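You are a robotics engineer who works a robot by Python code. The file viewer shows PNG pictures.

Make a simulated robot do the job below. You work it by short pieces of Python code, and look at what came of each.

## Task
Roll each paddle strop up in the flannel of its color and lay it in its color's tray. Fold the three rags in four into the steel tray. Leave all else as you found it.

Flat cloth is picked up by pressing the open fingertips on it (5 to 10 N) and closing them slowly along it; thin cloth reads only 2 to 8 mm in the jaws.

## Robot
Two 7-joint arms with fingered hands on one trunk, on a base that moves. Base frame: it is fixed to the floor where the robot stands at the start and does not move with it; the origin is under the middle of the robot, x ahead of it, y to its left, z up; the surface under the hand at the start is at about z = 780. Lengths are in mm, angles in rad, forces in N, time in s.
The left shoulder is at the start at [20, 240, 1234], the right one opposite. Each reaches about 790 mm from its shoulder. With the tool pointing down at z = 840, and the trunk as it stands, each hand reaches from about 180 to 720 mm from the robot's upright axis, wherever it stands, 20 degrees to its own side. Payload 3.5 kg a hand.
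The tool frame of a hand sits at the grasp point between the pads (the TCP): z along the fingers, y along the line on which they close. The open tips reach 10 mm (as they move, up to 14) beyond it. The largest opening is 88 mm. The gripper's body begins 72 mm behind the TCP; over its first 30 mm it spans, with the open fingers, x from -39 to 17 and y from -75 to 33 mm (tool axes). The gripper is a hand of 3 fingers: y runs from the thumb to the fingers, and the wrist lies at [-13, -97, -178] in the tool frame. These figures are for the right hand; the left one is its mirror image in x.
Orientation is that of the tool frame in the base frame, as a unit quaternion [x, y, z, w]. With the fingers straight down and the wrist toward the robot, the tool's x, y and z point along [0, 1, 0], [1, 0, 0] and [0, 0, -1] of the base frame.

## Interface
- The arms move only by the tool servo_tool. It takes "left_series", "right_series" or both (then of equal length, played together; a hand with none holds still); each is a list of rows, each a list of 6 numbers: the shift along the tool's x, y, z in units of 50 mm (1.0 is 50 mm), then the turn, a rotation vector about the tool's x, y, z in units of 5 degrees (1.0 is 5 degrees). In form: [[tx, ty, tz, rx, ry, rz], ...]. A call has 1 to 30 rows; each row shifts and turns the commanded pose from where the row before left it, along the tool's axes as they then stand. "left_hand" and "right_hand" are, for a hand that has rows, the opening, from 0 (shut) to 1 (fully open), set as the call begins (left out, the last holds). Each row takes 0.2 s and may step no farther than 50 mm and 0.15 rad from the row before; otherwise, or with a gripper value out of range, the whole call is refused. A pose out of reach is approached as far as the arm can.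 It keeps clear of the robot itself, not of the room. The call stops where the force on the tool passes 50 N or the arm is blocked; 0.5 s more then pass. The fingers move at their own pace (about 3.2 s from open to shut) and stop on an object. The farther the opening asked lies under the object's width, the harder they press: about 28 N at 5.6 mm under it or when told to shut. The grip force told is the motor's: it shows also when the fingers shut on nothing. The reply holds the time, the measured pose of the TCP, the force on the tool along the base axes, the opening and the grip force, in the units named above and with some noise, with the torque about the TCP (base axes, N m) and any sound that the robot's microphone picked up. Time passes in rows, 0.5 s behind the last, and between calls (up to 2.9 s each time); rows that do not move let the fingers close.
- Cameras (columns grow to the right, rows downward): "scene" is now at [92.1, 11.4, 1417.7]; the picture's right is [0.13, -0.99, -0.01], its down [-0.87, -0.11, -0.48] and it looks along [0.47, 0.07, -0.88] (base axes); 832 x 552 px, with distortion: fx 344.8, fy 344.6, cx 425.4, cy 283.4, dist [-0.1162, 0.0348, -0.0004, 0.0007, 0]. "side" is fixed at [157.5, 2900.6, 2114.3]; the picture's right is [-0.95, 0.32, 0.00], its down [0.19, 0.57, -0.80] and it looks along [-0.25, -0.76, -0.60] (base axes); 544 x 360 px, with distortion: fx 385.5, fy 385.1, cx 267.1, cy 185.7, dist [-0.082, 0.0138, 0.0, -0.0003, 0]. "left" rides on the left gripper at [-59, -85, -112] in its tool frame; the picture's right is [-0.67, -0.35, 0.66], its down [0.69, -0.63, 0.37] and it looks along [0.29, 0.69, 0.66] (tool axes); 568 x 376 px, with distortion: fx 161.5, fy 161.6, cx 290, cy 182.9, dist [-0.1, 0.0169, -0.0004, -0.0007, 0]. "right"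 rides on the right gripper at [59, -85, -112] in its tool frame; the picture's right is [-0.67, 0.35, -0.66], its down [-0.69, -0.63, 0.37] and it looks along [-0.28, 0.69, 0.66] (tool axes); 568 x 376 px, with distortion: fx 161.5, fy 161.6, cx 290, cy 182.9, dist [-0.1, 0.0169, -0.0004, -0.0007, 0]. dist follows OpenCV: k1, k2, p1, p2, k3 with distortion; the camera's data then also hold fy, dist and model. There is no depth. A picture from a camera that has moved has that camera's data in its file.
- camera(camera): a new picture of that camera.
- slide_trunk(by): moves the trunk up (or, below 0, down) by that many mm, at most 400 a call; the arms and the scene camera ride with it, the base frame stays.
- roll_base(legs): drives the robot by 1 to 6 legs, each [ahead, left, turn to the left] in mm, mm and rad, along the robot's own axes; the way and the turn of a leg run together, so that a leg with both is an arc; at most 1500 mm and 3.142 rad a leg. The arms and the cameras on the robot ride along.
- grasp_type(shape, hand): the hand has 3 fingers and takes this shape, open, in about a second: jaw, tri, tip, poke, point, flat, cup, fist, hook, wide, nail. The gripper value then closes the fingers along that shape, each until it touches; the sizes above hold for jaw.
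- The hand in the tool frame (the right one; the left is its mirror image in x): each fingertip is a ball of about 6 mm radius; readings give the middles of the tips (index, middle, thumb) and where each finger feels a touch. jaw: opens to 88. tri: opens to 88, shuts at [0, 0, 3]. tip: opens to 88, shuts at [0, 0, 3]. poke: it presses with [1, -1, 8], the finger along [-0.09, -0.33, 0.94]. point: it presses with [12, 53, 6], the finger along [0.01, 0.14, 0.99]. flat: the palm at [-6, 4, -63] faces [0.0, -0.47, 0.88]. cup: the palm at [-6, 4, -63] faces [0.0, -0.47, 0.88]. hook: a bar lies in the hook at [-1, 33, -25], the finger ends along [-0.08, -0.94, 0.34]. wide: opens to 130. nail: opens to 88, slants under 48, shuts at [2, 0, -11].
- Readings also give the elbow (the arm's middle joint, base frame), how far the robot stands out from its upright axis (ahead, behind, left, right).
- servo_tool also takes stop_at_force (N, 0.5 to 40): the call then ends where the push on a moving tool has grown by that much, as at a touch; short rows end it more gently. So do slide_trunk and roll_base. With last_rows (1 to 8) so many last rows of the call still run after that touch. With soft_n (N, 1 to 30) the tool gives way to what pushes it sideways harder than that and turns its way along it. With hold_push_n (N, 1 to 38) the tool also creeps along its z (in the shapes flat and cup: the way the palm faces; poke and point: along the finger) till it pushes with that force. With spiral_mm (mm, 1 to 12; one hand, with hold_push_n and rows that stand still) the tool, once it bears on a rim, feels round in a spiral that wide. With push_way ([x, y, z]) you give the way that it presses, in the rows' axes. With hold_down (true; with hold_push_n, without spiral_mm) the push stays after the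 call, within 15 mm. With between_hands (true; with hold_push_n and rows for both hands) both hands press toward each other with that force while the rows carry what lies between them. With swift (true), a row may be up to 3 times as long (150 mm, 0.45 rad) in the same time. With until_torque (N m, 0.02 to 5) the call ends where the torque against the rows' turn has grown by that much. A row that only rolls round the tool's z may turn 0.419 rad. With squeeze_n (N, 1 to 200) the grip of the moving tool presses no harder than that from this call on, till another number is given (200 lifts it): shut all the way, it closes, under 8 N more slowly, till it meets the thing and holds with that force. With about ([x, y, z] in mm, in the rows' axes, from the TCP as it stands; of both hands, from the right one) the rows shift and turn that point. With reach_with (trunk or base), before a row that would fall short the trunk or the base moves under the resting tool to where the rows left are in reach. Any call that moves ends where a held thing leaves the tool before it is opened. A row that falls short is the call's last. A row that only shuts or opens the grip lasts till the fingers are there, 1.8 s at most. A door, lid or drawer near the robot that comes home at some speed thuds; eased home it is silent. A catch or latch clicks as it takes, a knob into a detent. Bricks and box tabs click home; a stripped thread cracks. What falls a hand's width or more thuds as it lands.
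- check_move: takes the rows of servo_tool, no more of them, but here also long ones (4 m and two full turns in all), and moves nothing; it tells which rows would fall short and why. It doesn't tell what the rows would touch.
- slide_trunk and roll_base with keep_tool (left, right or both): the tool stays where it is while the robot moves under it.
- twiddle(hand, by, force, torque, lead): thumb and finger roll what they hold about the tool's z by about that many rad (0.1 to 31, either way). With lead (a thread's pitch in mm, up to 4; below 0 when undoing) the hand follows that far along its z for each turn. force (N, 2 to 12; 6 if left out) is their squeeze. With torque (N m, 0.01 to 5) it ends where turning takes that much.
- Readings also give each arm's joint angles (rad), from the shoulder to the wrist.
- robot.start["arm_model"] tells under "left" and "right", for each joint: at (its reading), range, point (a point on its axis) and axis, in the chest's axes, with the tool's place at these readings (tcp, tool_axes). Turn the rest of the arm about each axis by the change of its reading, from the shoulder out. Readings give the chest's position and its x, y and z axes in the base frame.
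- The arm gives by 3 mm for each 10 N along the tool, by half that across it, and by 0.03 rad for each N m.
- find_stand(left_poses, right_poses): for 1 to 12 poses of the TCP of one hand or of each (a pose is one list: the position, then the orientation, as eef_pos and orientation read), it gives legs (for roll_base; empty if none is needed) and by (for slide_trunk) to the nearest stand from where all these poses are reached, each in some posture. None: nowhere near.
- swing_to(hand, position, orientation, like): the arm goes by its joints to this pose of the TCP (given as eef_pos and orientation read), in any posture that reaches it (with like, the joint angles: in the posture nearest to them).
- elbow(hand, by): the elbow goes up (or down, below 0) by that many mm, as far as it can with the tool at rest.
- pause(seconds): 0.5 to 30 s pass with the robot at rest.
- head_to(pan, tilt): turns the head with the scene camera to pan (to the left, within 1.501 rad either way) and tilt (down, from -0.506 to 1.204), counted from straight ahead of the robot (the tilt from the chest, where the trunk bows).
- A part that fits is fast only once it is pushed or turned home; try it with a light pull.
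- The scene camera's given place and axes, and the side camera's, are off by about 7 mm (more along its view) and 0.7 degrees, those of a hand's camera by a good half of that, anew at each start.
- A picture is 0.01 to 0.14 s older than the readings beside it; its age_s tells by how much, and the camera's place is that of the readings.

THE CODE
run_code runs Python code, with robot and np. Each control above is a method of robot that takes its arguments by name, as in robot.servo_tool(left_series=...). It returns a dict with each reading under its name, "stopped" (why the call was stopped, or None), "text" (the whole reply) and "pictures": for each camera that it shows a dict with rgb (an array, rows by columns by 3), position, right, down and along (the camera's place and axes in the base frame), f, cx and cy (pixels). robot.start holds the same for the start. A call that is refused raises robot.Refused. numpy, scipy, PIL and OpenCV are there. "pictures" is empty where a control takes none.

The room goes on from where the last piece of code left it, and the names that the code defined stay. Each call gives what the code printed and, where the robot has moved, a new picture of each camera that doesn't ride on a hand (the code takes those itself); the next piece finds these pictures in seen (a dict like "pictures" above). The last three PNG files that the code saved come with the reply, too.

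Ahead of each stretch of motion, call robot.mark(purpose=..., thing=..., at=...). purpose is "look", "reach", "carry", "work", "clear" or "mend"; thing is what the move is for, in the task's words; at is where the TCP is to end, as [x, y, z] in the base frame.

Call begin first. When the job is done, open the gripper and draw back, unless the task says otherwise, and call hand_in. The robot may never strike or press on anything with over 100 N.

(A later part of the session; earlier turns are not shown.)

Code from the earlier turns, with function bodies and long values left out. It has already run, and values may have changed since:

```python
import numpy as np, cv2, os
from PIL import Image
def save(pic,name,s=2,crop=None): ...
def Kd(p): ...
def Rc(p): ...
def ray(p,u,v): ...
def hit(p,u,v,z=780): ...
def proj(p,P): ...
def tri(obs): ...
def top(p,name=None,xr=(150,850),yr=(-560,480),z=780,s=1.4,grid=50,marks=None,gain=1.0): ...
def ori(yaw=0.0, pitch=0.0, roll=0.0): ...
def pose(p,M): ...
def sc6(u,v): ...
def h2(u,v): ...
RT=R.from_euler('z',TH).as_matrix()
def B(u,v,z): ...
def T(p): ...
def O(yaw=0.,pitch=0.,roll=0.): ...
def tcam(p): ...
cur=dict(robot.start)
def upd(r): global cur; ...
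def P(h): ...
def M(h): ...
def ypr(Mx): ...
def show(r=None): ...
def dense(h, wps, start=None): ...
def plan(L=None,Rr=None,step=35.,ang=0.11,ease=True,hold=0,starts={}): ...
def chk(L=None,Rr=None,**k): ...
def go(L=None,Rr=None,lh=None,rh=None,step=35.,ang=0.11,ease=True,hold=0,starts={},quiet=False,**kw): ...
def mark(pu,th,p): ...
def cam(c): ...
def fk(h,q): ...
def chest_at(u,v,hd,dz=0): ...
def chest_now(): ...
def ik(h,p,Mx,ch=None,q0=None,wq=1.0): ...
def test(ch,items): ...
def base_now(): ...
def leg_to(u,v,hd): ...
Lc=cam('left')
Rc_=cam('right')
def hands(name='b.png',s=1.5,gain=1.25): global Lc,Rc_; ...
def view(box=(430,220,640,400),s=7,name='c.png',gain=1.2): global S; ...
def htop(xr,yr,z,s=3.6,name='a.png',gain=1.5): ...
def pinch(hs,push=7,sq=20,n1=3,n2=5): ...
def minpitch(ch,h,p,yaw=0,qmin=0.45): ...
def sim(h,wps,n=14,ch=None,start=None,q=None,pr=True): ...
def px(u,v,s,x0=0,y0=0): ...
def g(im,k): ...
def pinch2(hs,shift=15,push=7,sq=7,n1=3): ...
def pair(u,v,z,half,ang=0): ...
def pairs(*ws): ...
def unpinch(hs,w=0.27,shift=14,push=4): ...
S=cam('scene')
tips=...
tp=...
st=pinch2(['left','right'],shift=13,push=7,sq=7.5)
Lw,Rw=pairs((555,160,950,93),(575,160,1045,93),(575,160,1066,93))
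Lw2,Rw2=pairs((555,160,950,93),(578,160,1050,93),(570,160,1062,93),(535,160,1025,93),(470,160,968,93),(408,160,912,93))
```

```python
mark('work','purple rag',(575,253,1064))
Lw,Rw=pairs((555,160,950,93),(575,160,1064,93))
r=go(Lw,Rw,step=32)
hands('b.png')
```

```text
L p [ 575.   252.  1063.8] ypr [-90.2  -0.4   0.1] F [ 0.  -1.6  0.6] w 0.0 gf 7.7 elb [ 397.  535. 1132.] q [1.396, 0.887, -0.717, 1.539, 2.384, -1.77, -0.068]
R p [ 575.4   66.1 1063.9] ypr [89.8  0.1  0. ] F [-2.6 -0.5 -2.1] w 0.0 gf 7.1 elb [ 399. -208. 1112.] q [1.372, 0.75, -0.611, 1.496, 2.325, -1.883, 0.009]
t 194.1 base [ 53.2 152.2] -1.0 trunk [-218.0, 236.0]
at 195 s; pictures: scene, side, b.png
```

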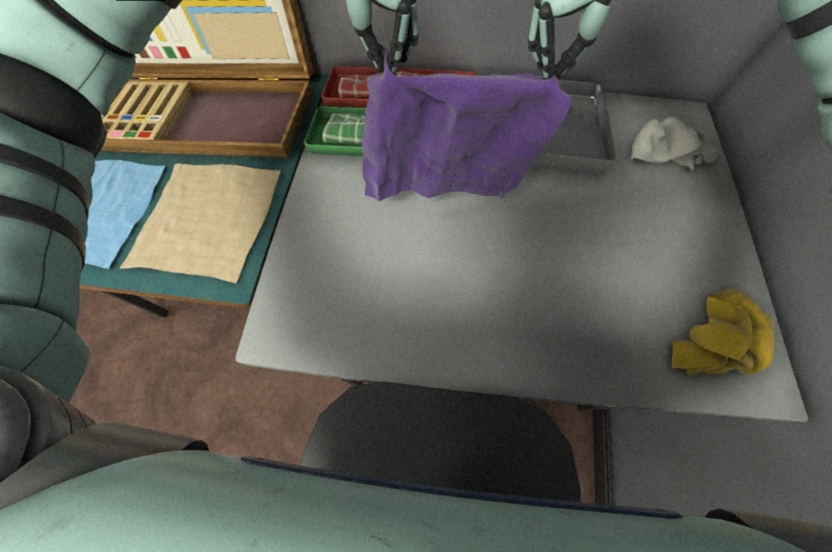

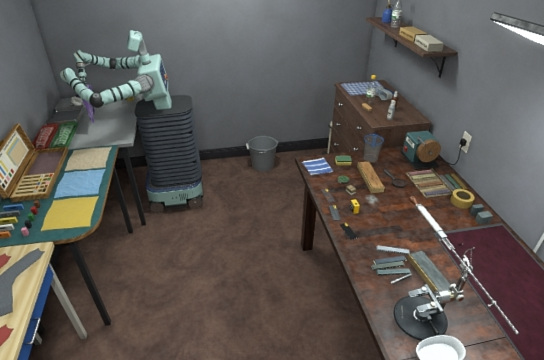

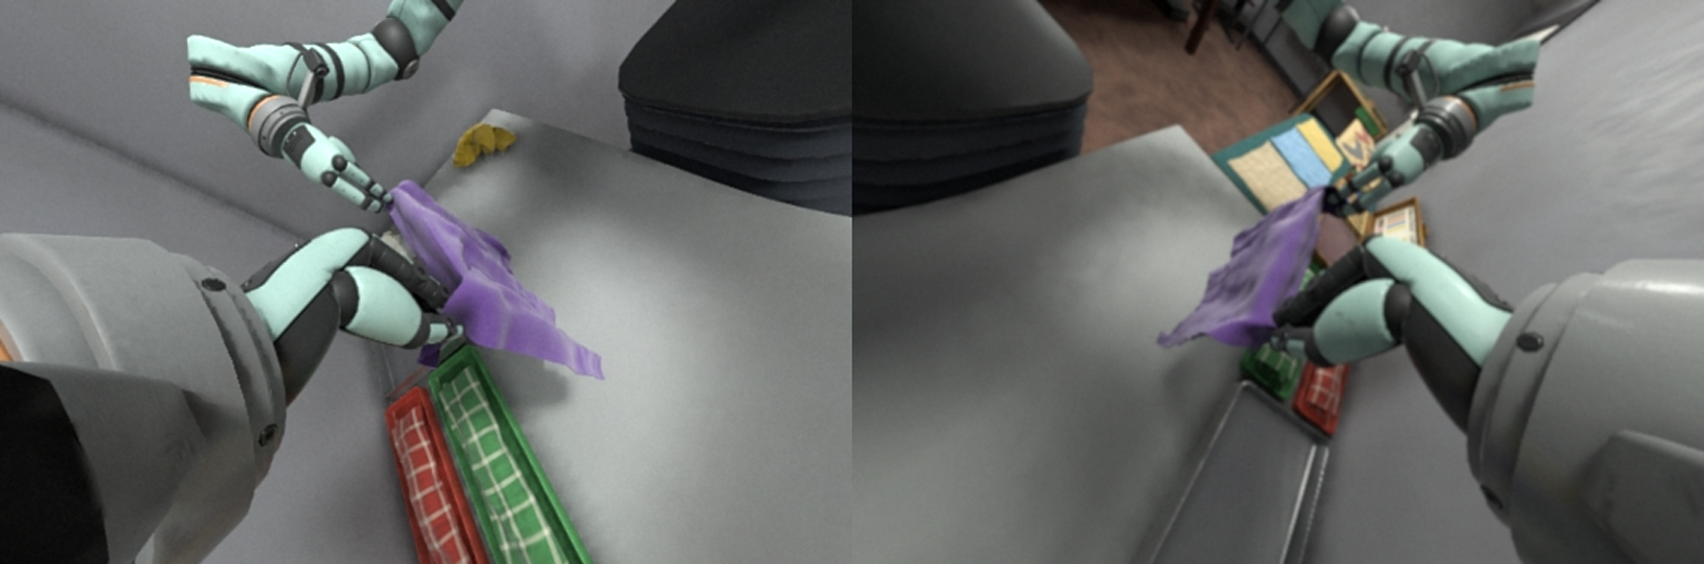

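```python
S_h=cam('scene')
mark('work','purple rag',(405,253,915))
Lw,Rw=pairs((530,160,1024,93),(468,160,970,93),(405,160,915,93))
r=go(Lw,Rw,step=26)
hands('b.png');htop((380,620),(0,320),783,s=2.6)
```

```text
L p [404.5 252.8 915.3] ypr [-90.   -0.1  -0.1] F [-0.3 -1.1  1.3] w 0.0 gf 7.8 elb [ 307.  608. 1032.] q [0.834, 1.025, -0.688, 2.297, 1.888, -1.428, 0.105]
R p [404.3  66.7 915.2] ypr [90.3  0.2  0. ] F [-0.  -0.4  0.7] w 0.0 gf 7.3 elb [ 302. -273.  989.] q [0.791, 0.838, -0.6, 2.255, 1.895, -1.635, 0.175]
t 199.3 base [ 53.2 152.2] -1.0 trunk [-218.0, 236.0]
at 199 s; pictures: scene, side, b.png, a.png
```

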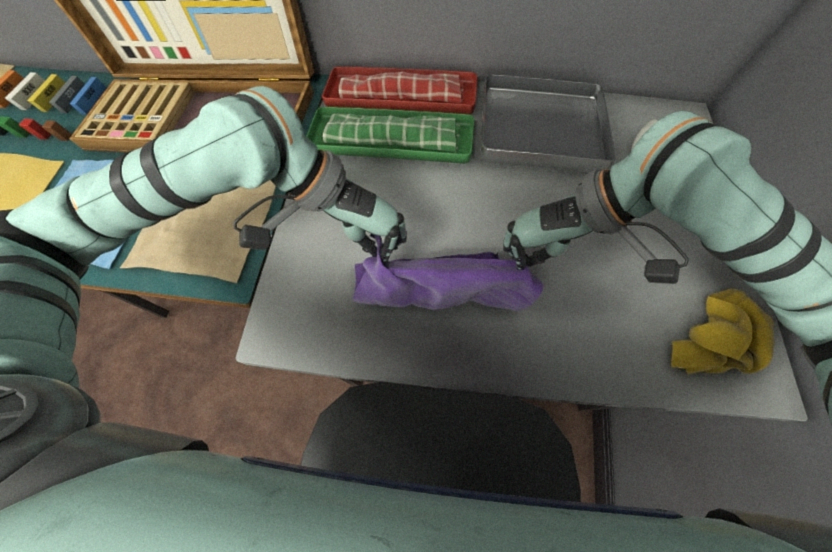

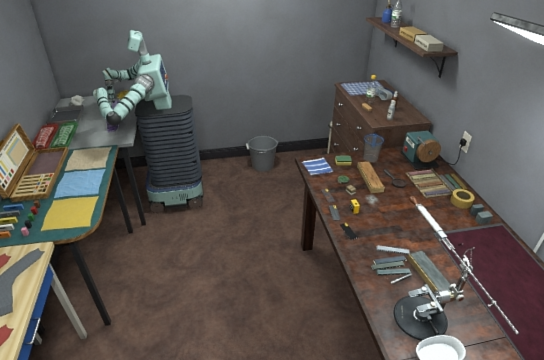

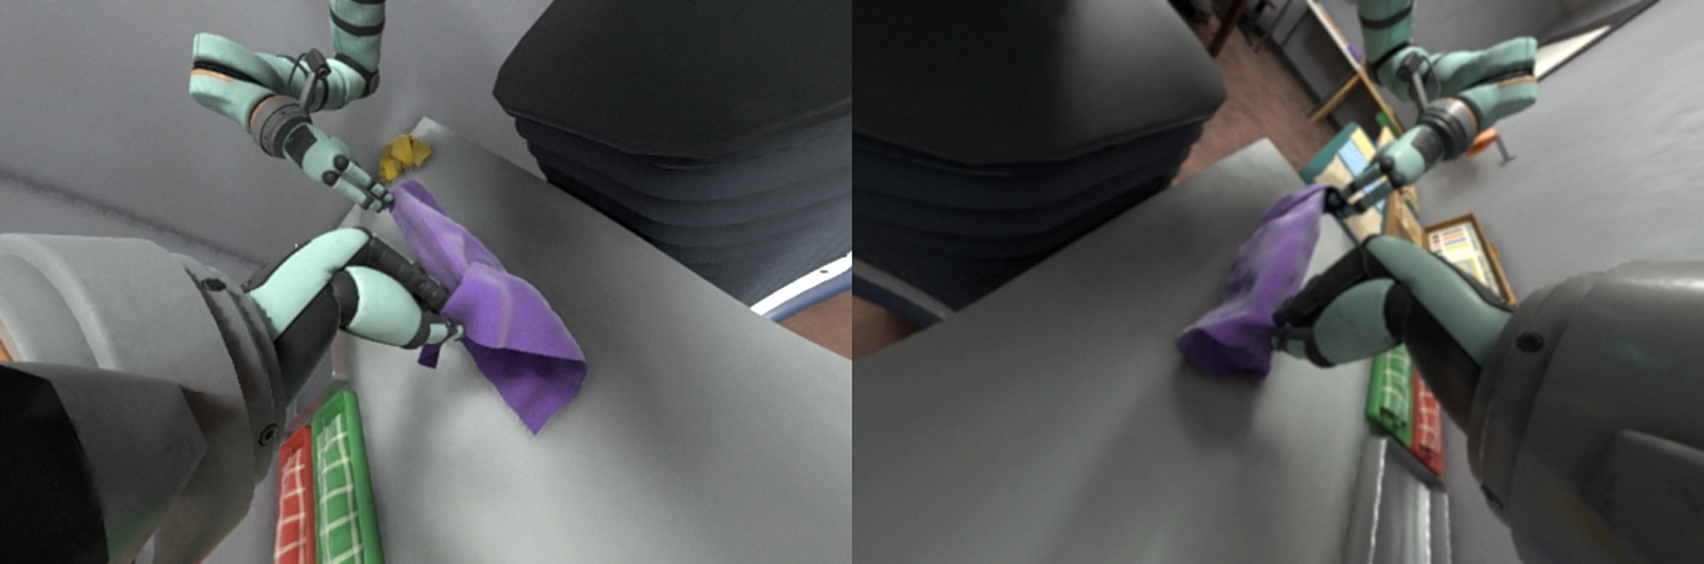

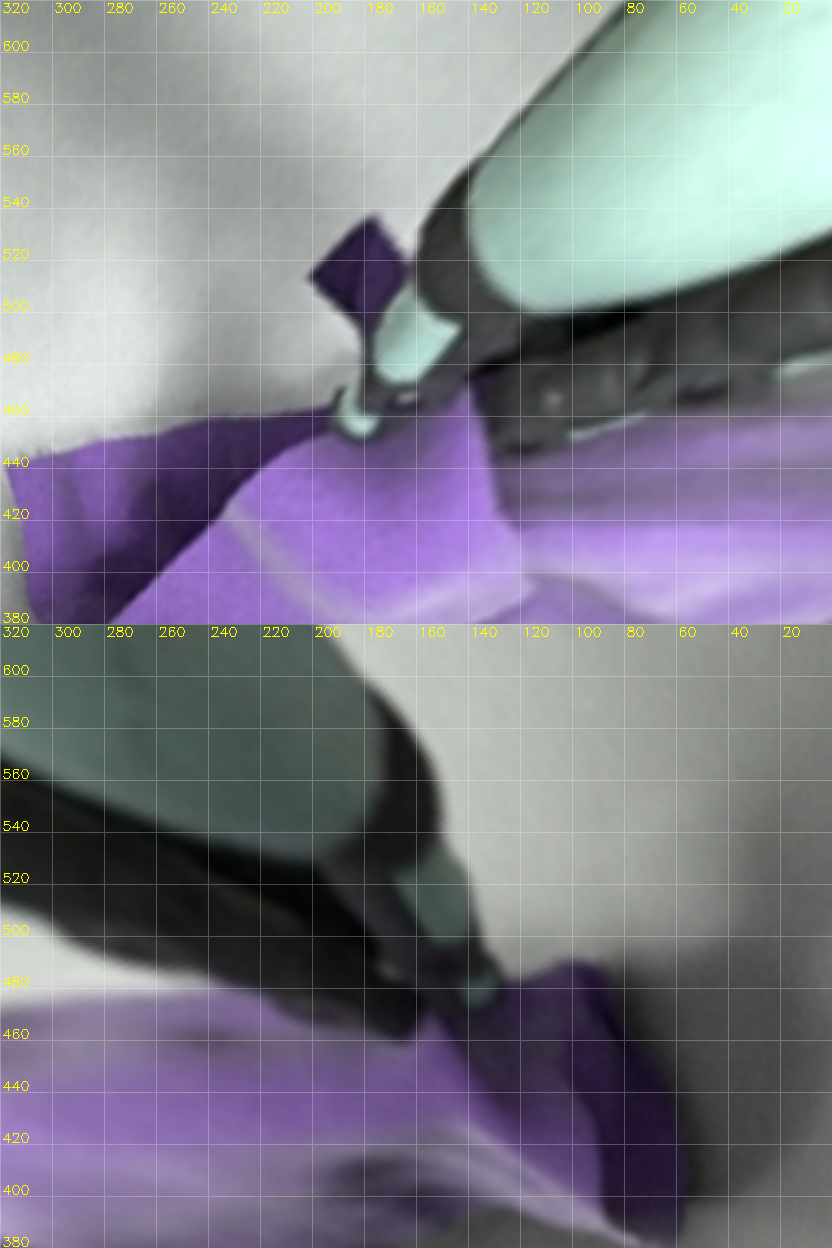

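```python
def zoom2(bl,br,s=5,gl=1.3,gr=2.0,name='a.png'):
    a=cv2.resize(g(Lc['rgb'],gl)[bl[1]:bl[3],bl[0]:bl[2]],None,fx=s,fy=s,interpolation=cv2.INTER_CUBIC)
    b=cv2.resize(g(Rc_['rgb'],gr)[br[1]:br[3],br[0]:br[2]],None,fx=s,fy=s,interpolation=cv2.INTER_CUBIC)
    Image.fromarray(np.hstack([a,b])).save(name)
zoom2((240,110,420,300),(190,110,370,300))
view(box=(330,210,590,330),s=5,name='c.png',gain=1.5)
```

```text
at 199 s; pictures: a.png, c.png
```

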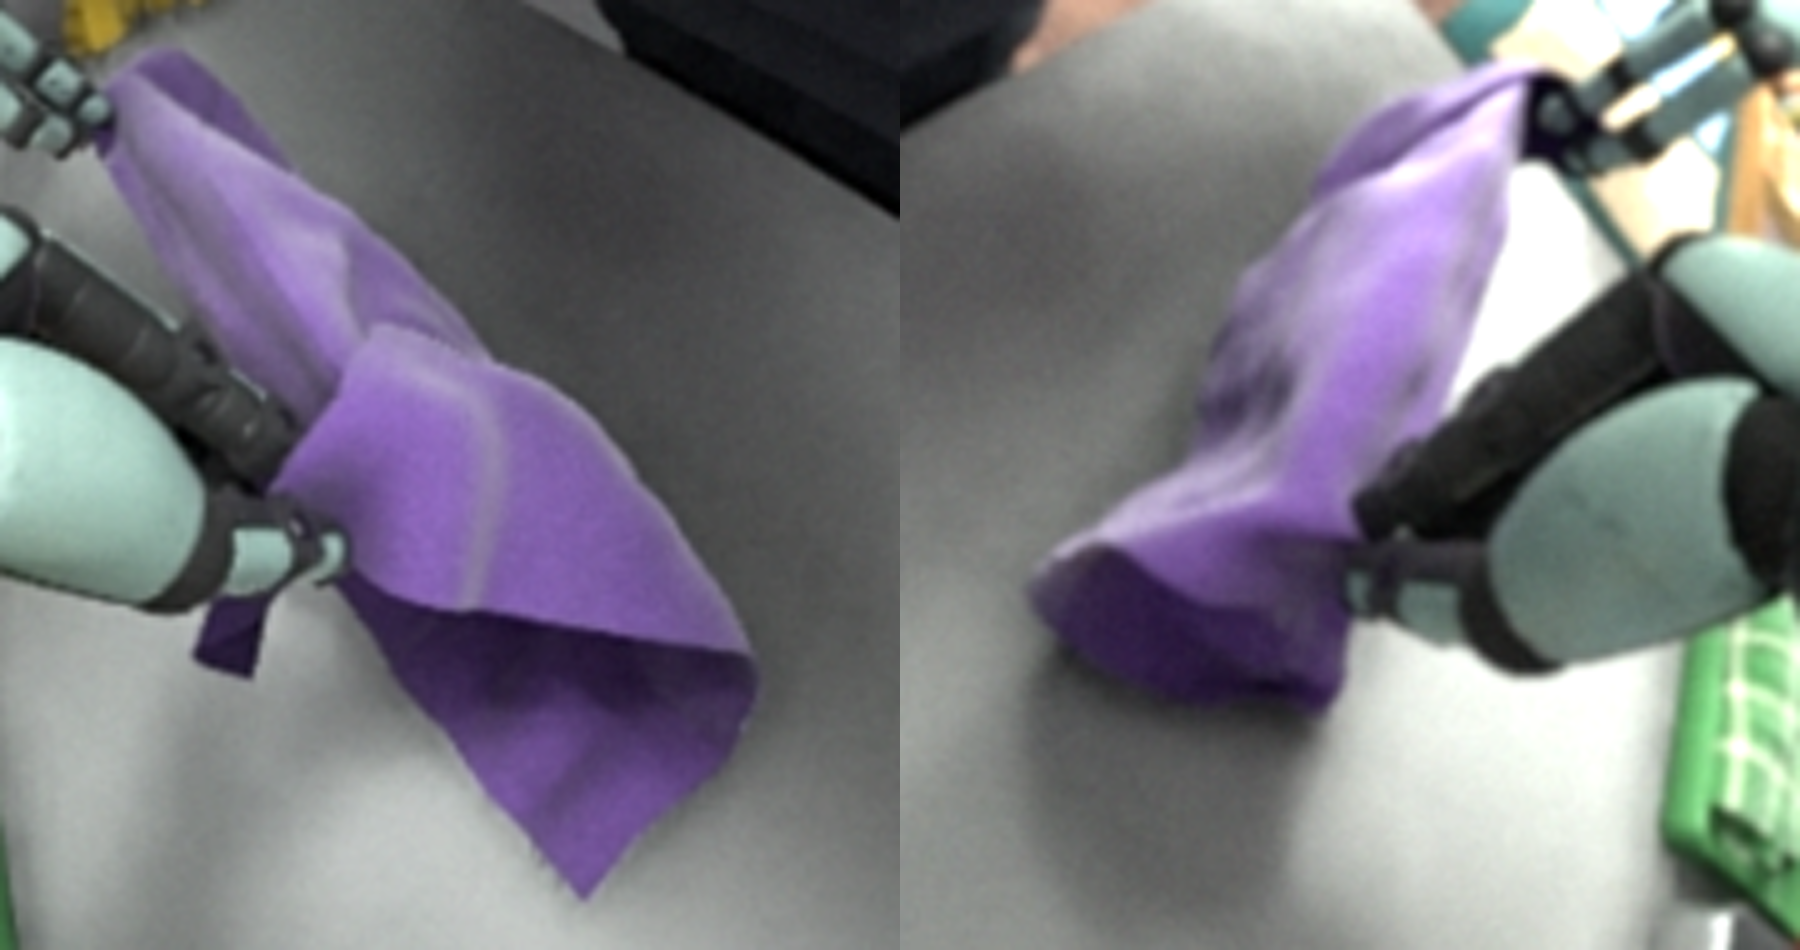

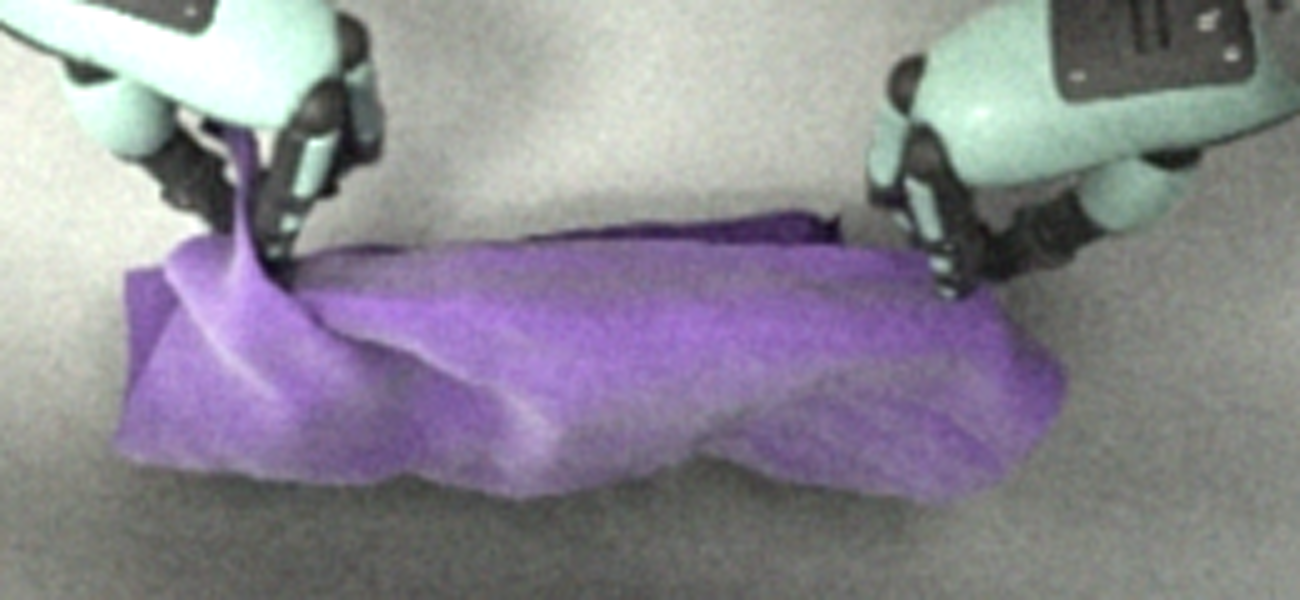

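```python
print('A',tri([(S,330+125/5,210+272/5),(Lc,240+586/5,110+900/5)]),hit(Lc,240+586/5,110+900/5,782))
print('B',tri([(S,330+838/5,210+218/5),(Rc_,190+(1328-900)/5,110+712/5)]),hit(S,330+838/5,210+222/5,785),hit(Rc_,190+(1328-900)/5,110+712/5,785))
print('D?',tri([(S,330+205/5,210+125/5),(Lc,240+252/5,110+678/5)]),tri([(S,330+240/5,210+130/5),(Lc,240+196/5,110+655/5)]))
for q in [(1030,585),(1100,545),(1160,700),(1210,590)]: print(hit(Rc_,190+(q[0]-900)/5,110+q[1]/5,790))
for q in [(750,690),(725,765)]: print(hit(Lc,240+q[0]/5,110+q[1]/5,790))
print(tri([(S,330+115/5,210+445/5),(Lc,240+755/5,110+670/5)]),tri([(S,330+1068/5,210+375/5),(Rc_,190+(1100-900)/5,110+545/5)]))
```

```text
A (array([436. , 319.8, 795.7]), [0.7416119625489719, 0.7416119625490728]) [440.6 319.  782. ]
B (array([479.1,  81.3, 802.3]), [0.30085047667966025, 0.3008504766796841]) [486.9  78.6 785. ] [489.8  89.1 785. ]
D? (array([428.7, 271.6, 908.7]), [1.624138019903193, 1.6241380199032343]) (array([431.7, 262.3, 911.3]), [2.862129056532077, 2.8621290565320896])
[381.2  60.2 790. ]
[390.1  82.4 790. ]
[432.5  56.9 790. ]
[427.6  94.1 790. ]
[371.  300.5 790. ]
[387.4 311.  790. ]
(array([364.2, 302.9, 823.9]), [0.4839512301804465, 0.48395123018018443]) (array([374.2,  35.1, 907. ]), [6.160758609607146, 6.1607586096072815])
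at 199 s; pictures: none, as the robot has not moved
```

```python
mark('work','purple rag',(426,281,795))
Lw,Rw=pairs((428,178,880,93,7),(444,189,830,93,12))
r=go(Lw,Rw,step=24)
hands('b.png');zoom2((240,110,420,300),(190,110,370,300));view(box=(320,210,580,360),s=5,name='c.png',gain=1.5)
```

```text
L p [424.8 280.1 829.9] ypr [-78.    0.3   0.1] F [-0.1 -1.2  0. ] w 0.0 gf 7.6 elb [255. 616. 983.] q [0.565, 0.984, -0.667, 2.197, 1.587, -1.283, 0.026]
R p [463.2  97.9 829.3] ypr [101.7  -0.2   0.1] F [-2.6 -1.4  1.2] w 0.0 gf 8.0 elb [ 316. -212.  948.] q [0.794, 0.595, -0.688, 1.82, 1.854, -1.67, -0.278]
t 200.9 base [ 53.2 152.2] -1.0 trunk [-218.0, 236.0]
at 201 s; pictures: scene, side, b.png, a.png, c.png
```

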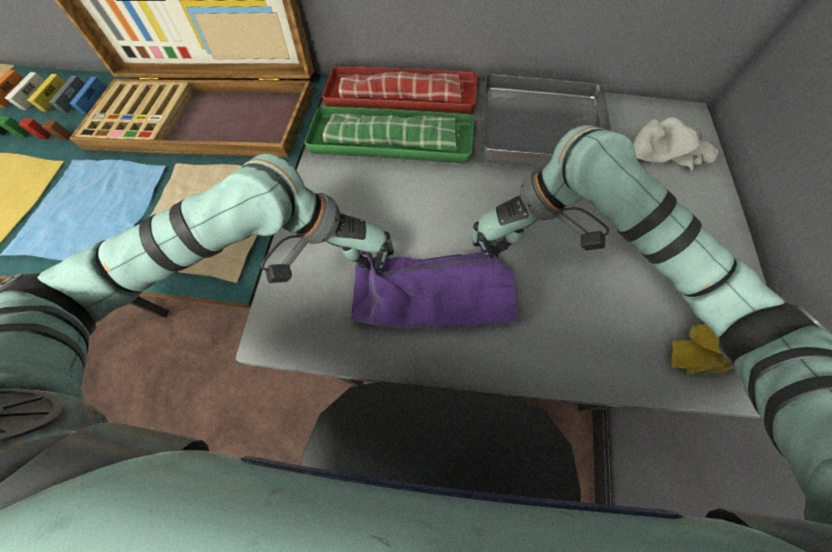

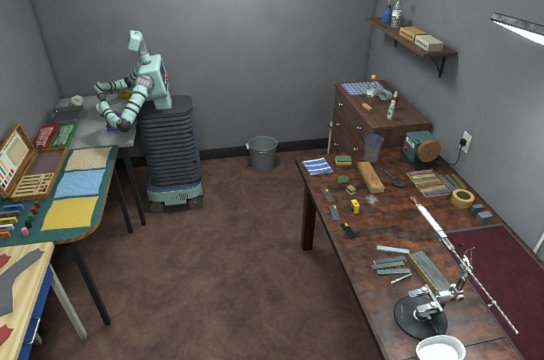

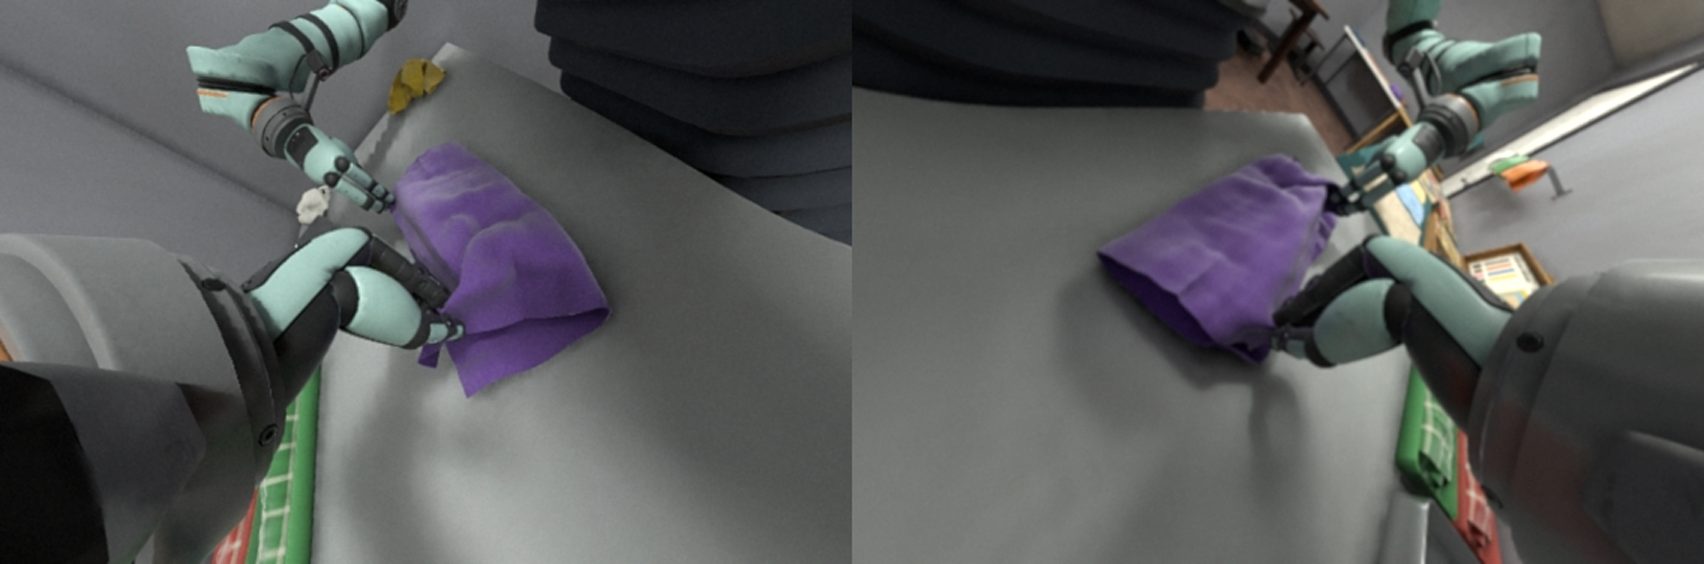

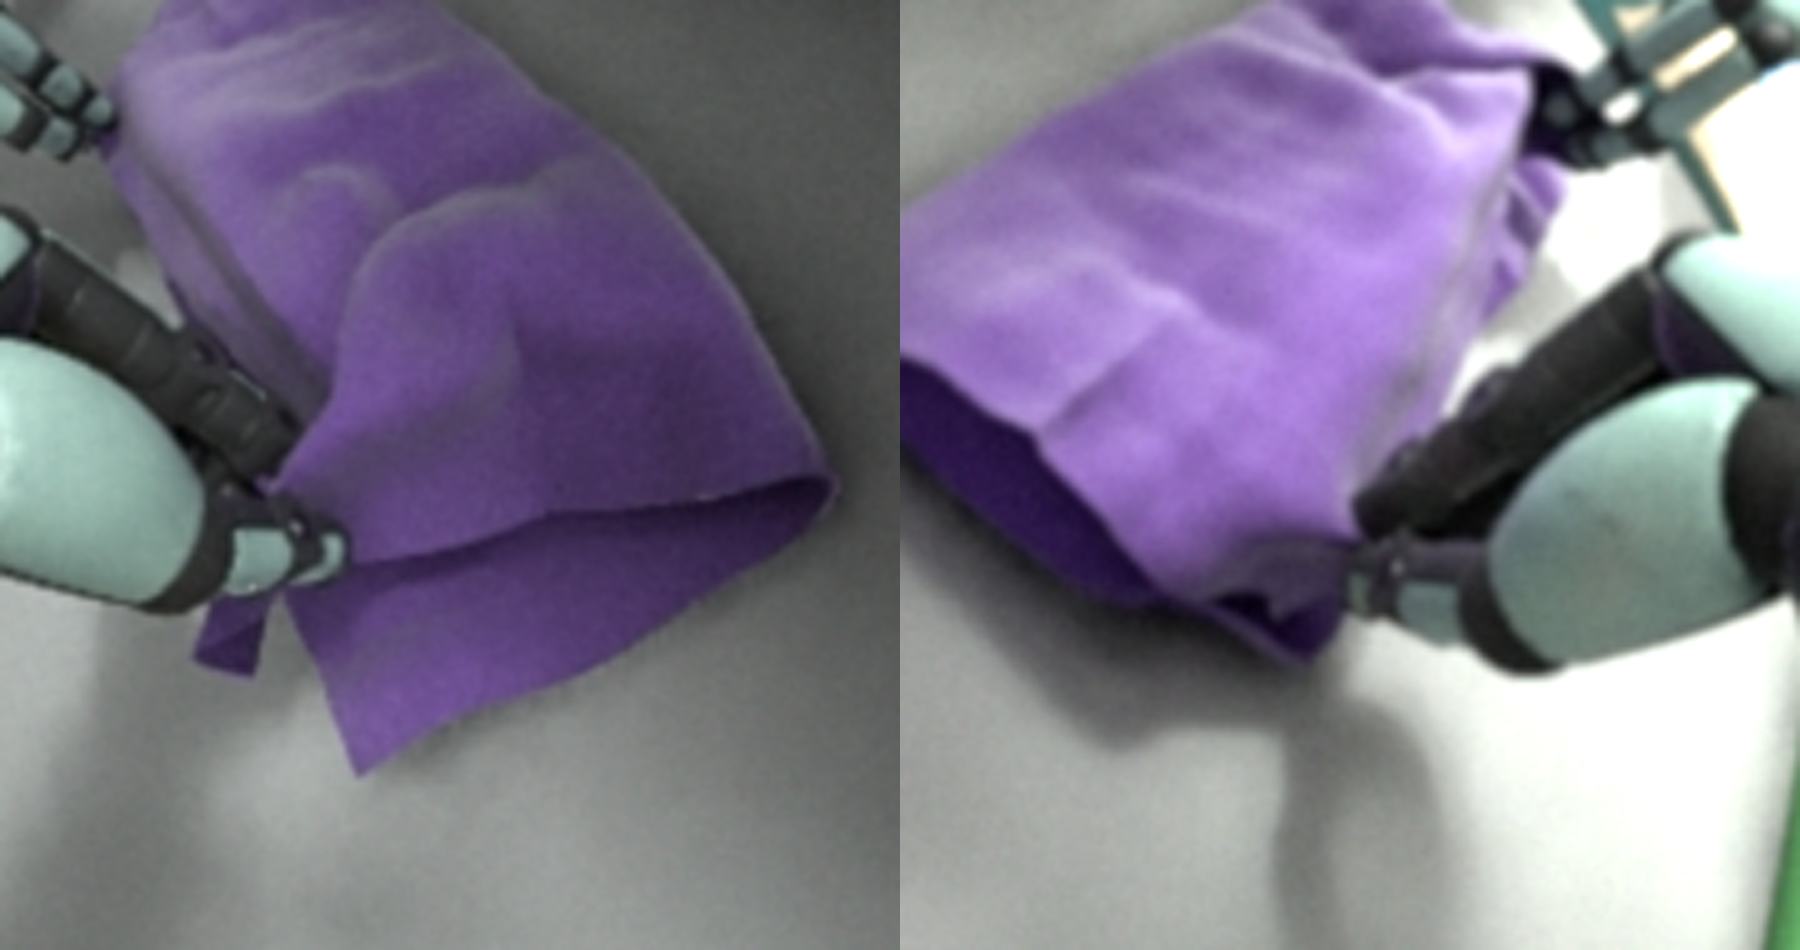

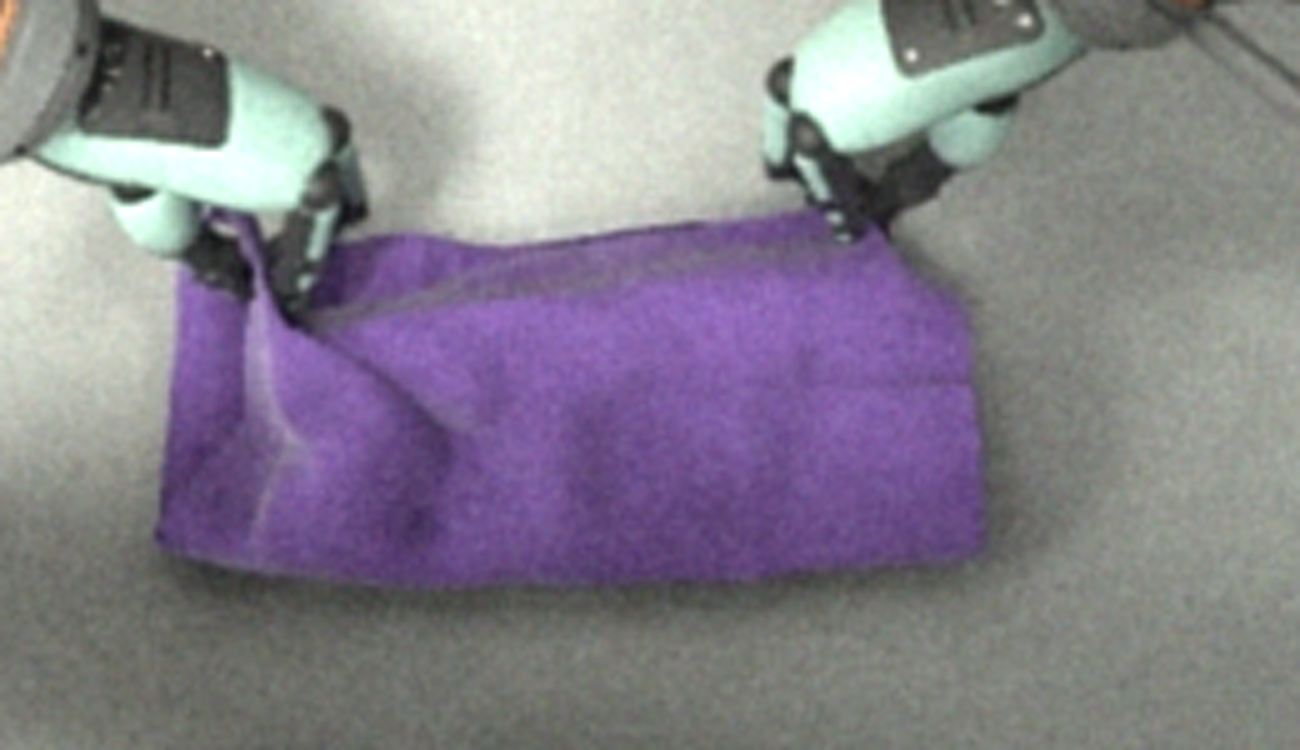

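```python
print('A',hit(Lc,240+358/5,110+777/5,790),'B',hit(Rc_,190+(1310-900)/5,110+662/5,797))
print('foldL',tri([(S,320+158/5,210+545/5),(Lc,240+836/5,110+488/5)]),'foldR',tri([(S,320+985/5,210+550/5),(Rc_,(1098-852)/1.5,253/1.5)]))
print('edge',hit(S,320+400/5,210+235/5,790),hit(S,320+500/5,210+246/5,790))
top(S,'a.png',xr=(300,540),yr=(20,360),z=792,s=3.5,grid=20,gain=1.5);
```

```text
A [446.8 319.3 790. ] B [484.3  86.4 797. ]
foldL (array([342.4, 308.2, 789.7]), [0.1822953309737163, 0.1822953309737138]) foldR (array([368.3,  48.4, 796.1]), [2.556575426245761, 2.5565754262457125])
edge [461.2 246.4 790. ] [460.5 211.6 790. ]
at 201 s; pictures: a.png
```

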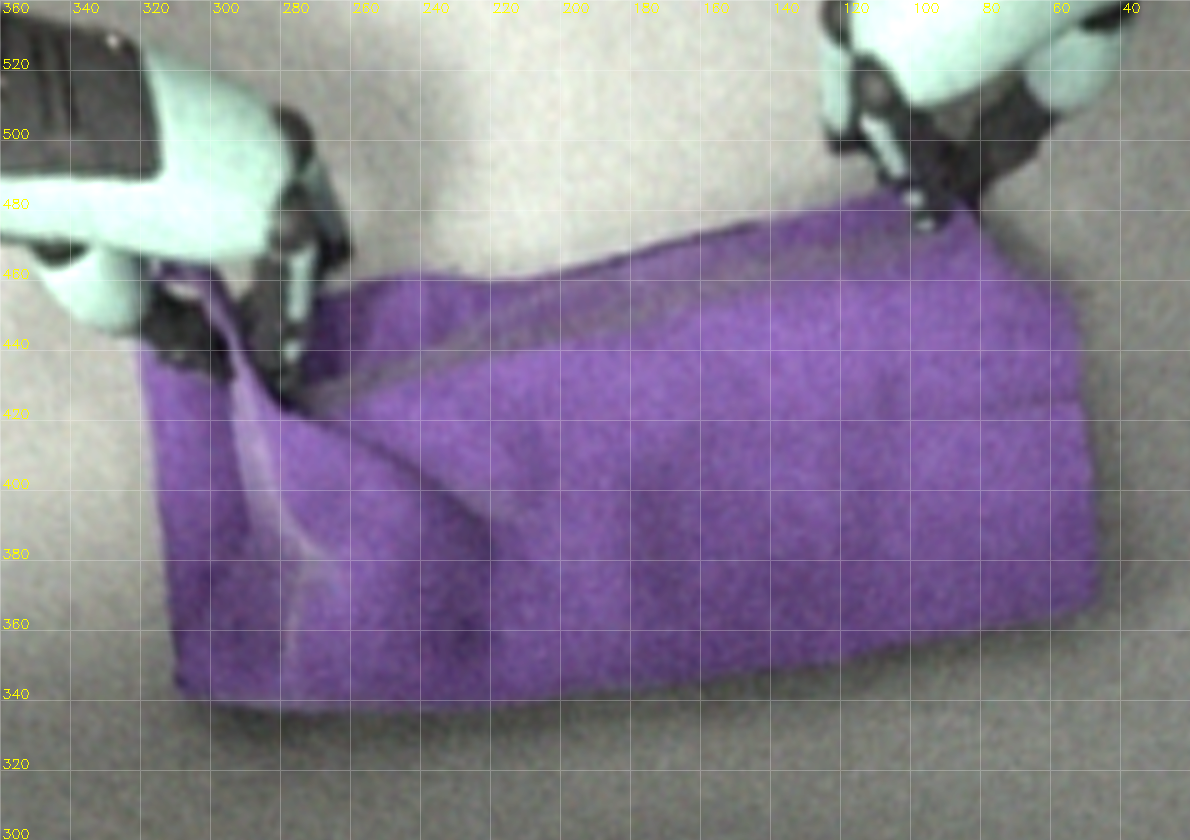

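```python
Lw,Rw=pairs((447,189,795,93,12))
r=go(Lw,Rw,step=18,quiet=True)
st=unpinch(['left','right'],w=0.3,shift=15,push=4)
mark('clear','purple rag',(420,330,850))
pl,pr=P('left'),P('right')
r=go([(pl+[0,3,25],None),((425,345,870),O(-78,0))],[(pr+[0,-3,25],None),((455,95,860),O(99,0))],step=25,starts=st)
hands('b.png');view(box=(320,210,580,360),s=5,name='c.png',gain=1.5);top(S,'a.png',xr=(300,540),yr=(20,360),z=790,s=3.5,grid=20,gain=1.5);
```

```text
open [(array([424.4, 294.8, 791.5]), 1.9, 27.2), (array([469.9,  82.9, 792.3]), 1.0, 27.5)] None
L p [425.3 345.  870.7] ypr [-78.2  -0.2  -0.3] F [ 0.9 -0.6 -0.2] w 24.3 gf 0.3 elb [ 229.  659. 1044.] q [0.518, 1.237, -0.527, 2.231, 1.855, -1.225, -0.136]
R p [455.6  95.1 861.6] ypr [99.3 -0.   0. ] F [-0.8 -1.5 -1.1] w 27.5 gf 0.0 elb [ 323. -227.  966.] q [0.838, 0.663, -0.691, 1.92, 1.888, -1.646, -0.161]
t 206.8 base [ 53.2 152.2] -1.0 trunk [-218.0, 236.0]
at 207 s; pictures: scene, side, b.png, c.png, a.png
```

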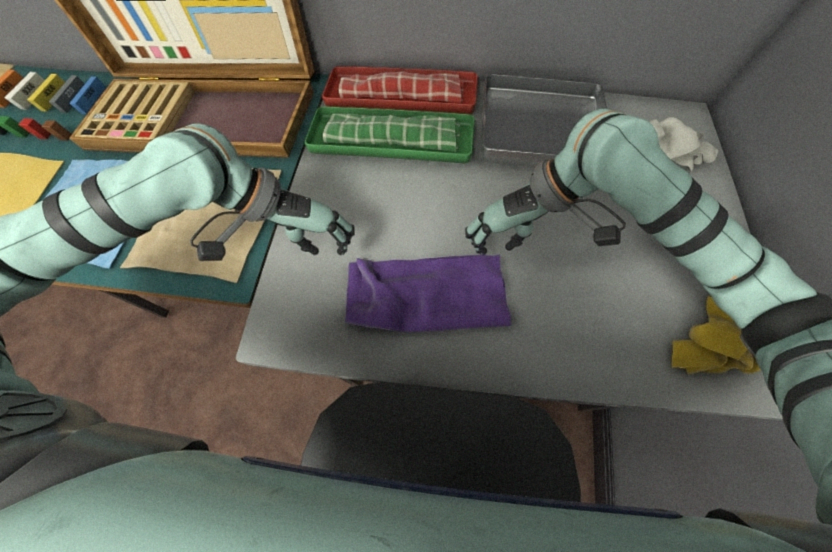

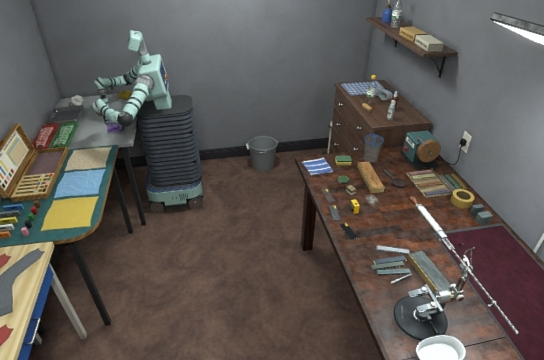

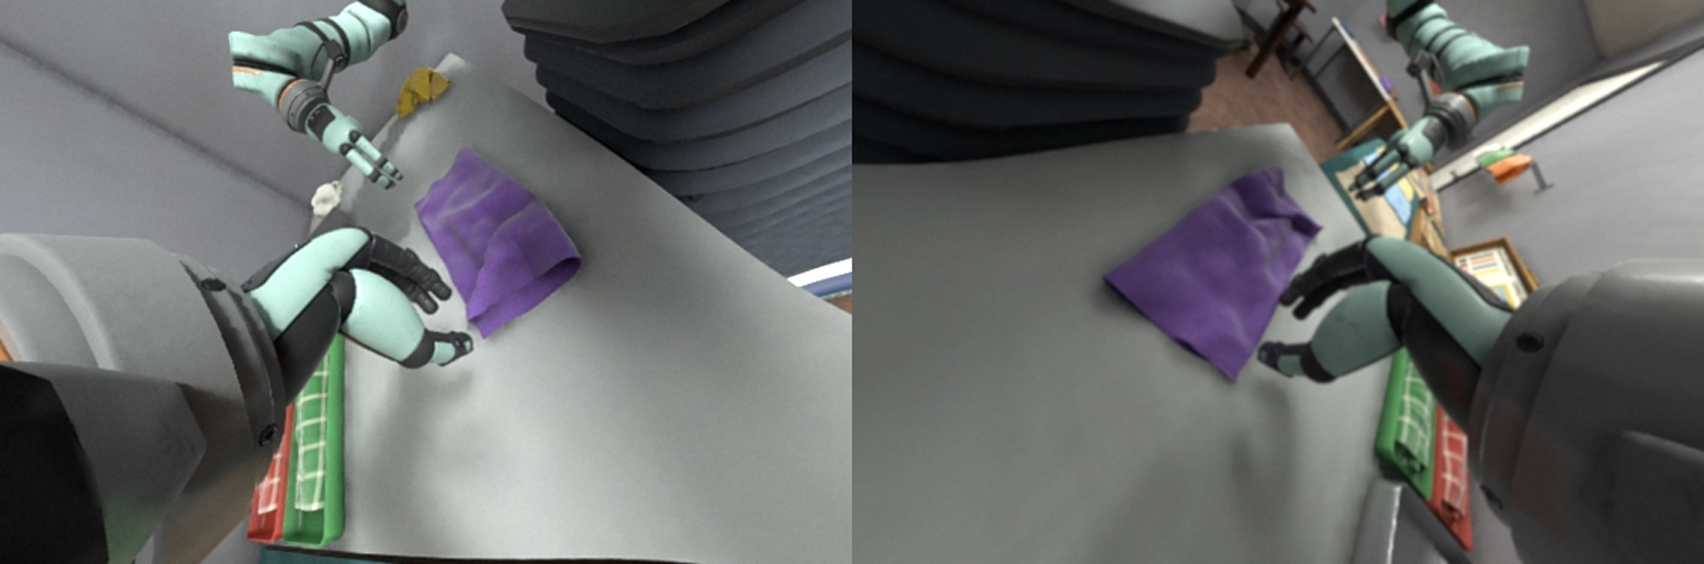

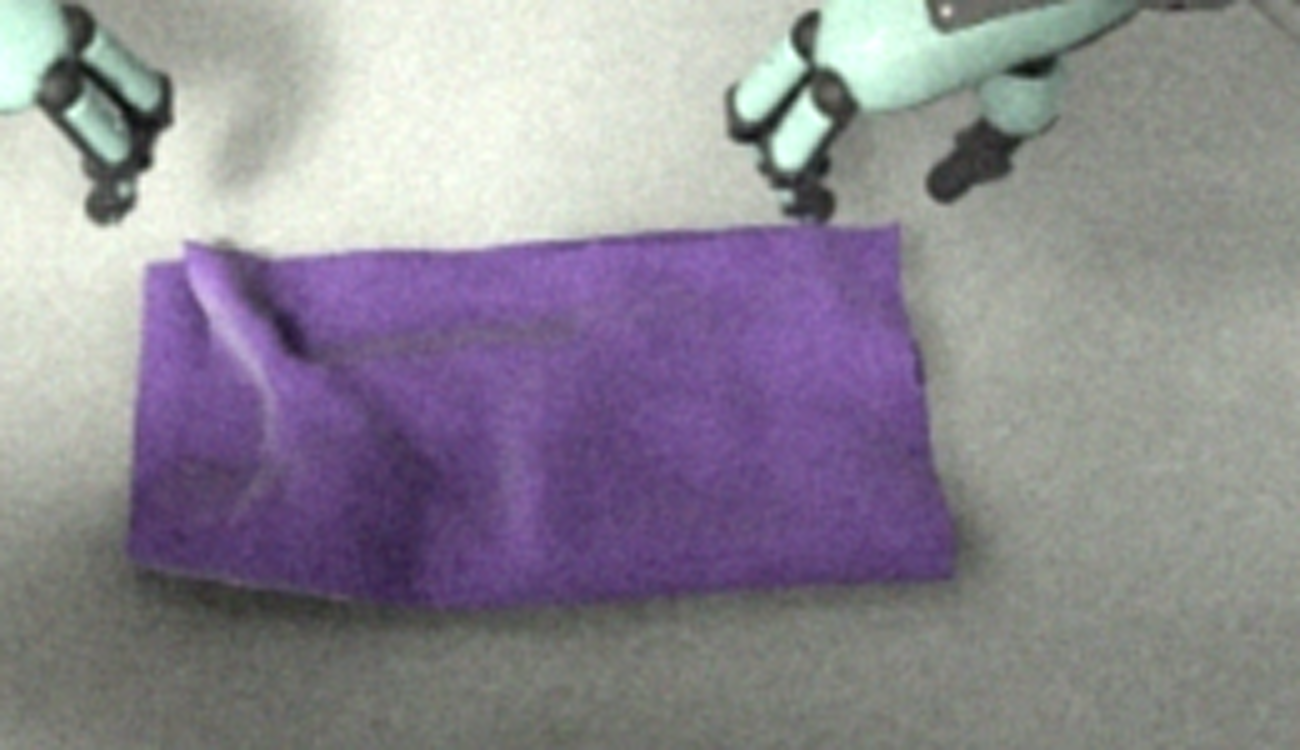

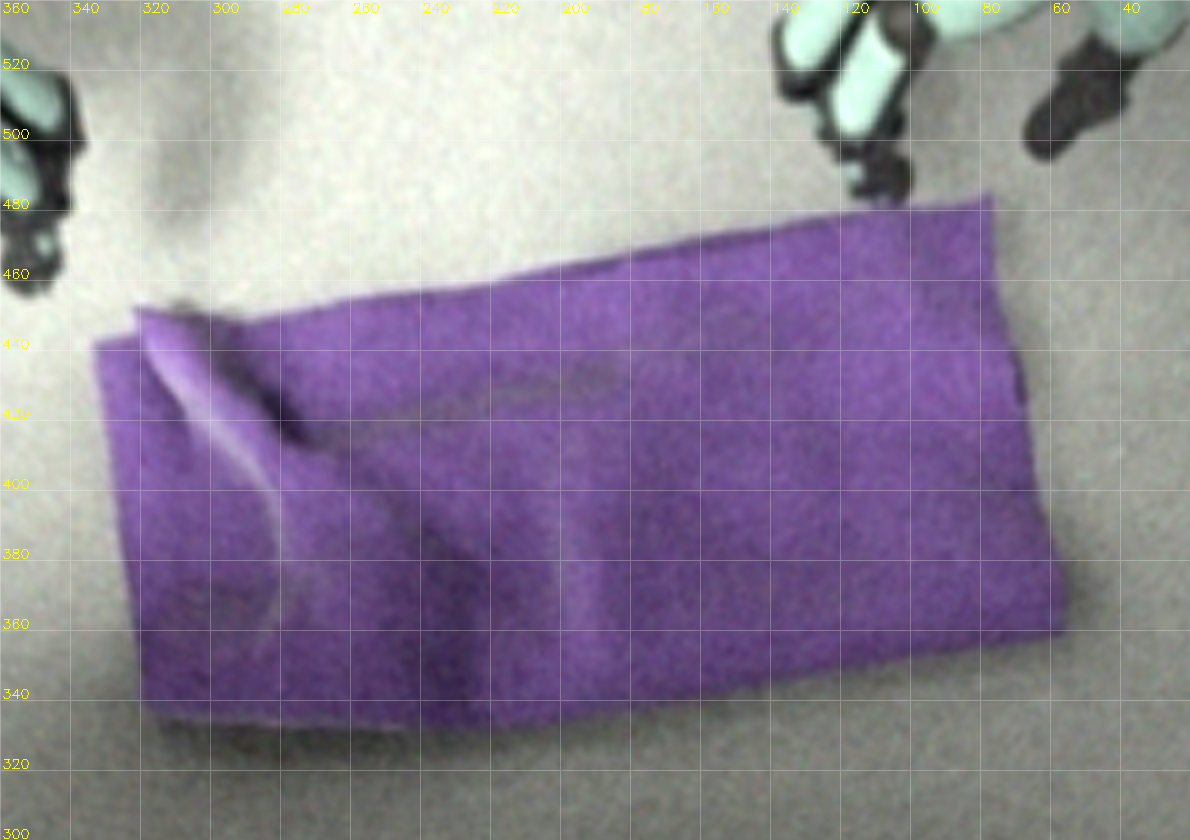

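```python
mark('reach','purple rag',(403,196,793))
r=go(None,[((412,180,835),O(99.3,0)),((403,196,808),None),((403,196,794),None)],rh=0.43,step=25)
mark('work','purple rag',(403,196,791))
st=pinch(['right'],push=8,sq=8,n2=7)
r=go(None,[((403,196,830),None)],step=15,starts=st)
hands('b.png');view(box=(320,210,580,360),s=5,name='c.png',gain=1.5);print(cur['right_fingertips'])
```

```text
L p [425.2 345.3 870.9] ypr [-78.2  -0.2  -0.3] F [-0.   0.2  0.4] w 24.3 gf 0.1 elb [ 229.  659. 1045.] q [0.518, 1.237, -0.527, 2.231, 1.855, -1.225, -0.136]
R p [402.8 196.4 793.4] ypr [99.3 -0.   0. ] F [-2.1 -1.1  2.6] w 37.1 gf 0.0 elb [ 307. -151.  912.] q [0.757, 0.377, -0.876, 1.854, 1.515, -1.546, -0.086]
t 208.6 base [ 53.2 152.2] -1.0 trunk [-218.0, 236.0]
pressed [(array([402.5, 196.9, 791.1]), 2.9, 37.4)] None
shut [(array([402.8, 197.2, 791.9]), 7.8, 0.0, 8.2)] None
L p [424.9 345.4 871. ] ypr [-78.2  -0.2  -0.3] F [-0.2  0.2  0.3] w 24.3 gf 0.0 elb [ 229.  659. 1045.] q [0.517, 1.237, -0.527, 2.231, 1.855, -1.225, -0.136]
R p [402.9 195.1 830.1] ypr [98.7  0.1 -0. ] F [-0.3 -1.6 -1.1] w 0.0 gf 8.2 elb [ 325. -156.  930.] q [0.831, 0.412, -0.867, 1.927, 1.583, -1.588, 0.028]
t 214.4 base [ 53.2 152.2] -1.0 trunk [-219.0, 236.0]
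[[6.8, -0.2, 2.9], [-9.3, 2.9, 4.4], [0.2, -10.0, 4.0]]
at 214 s; pictures: scene, side, b.png, c.png
```

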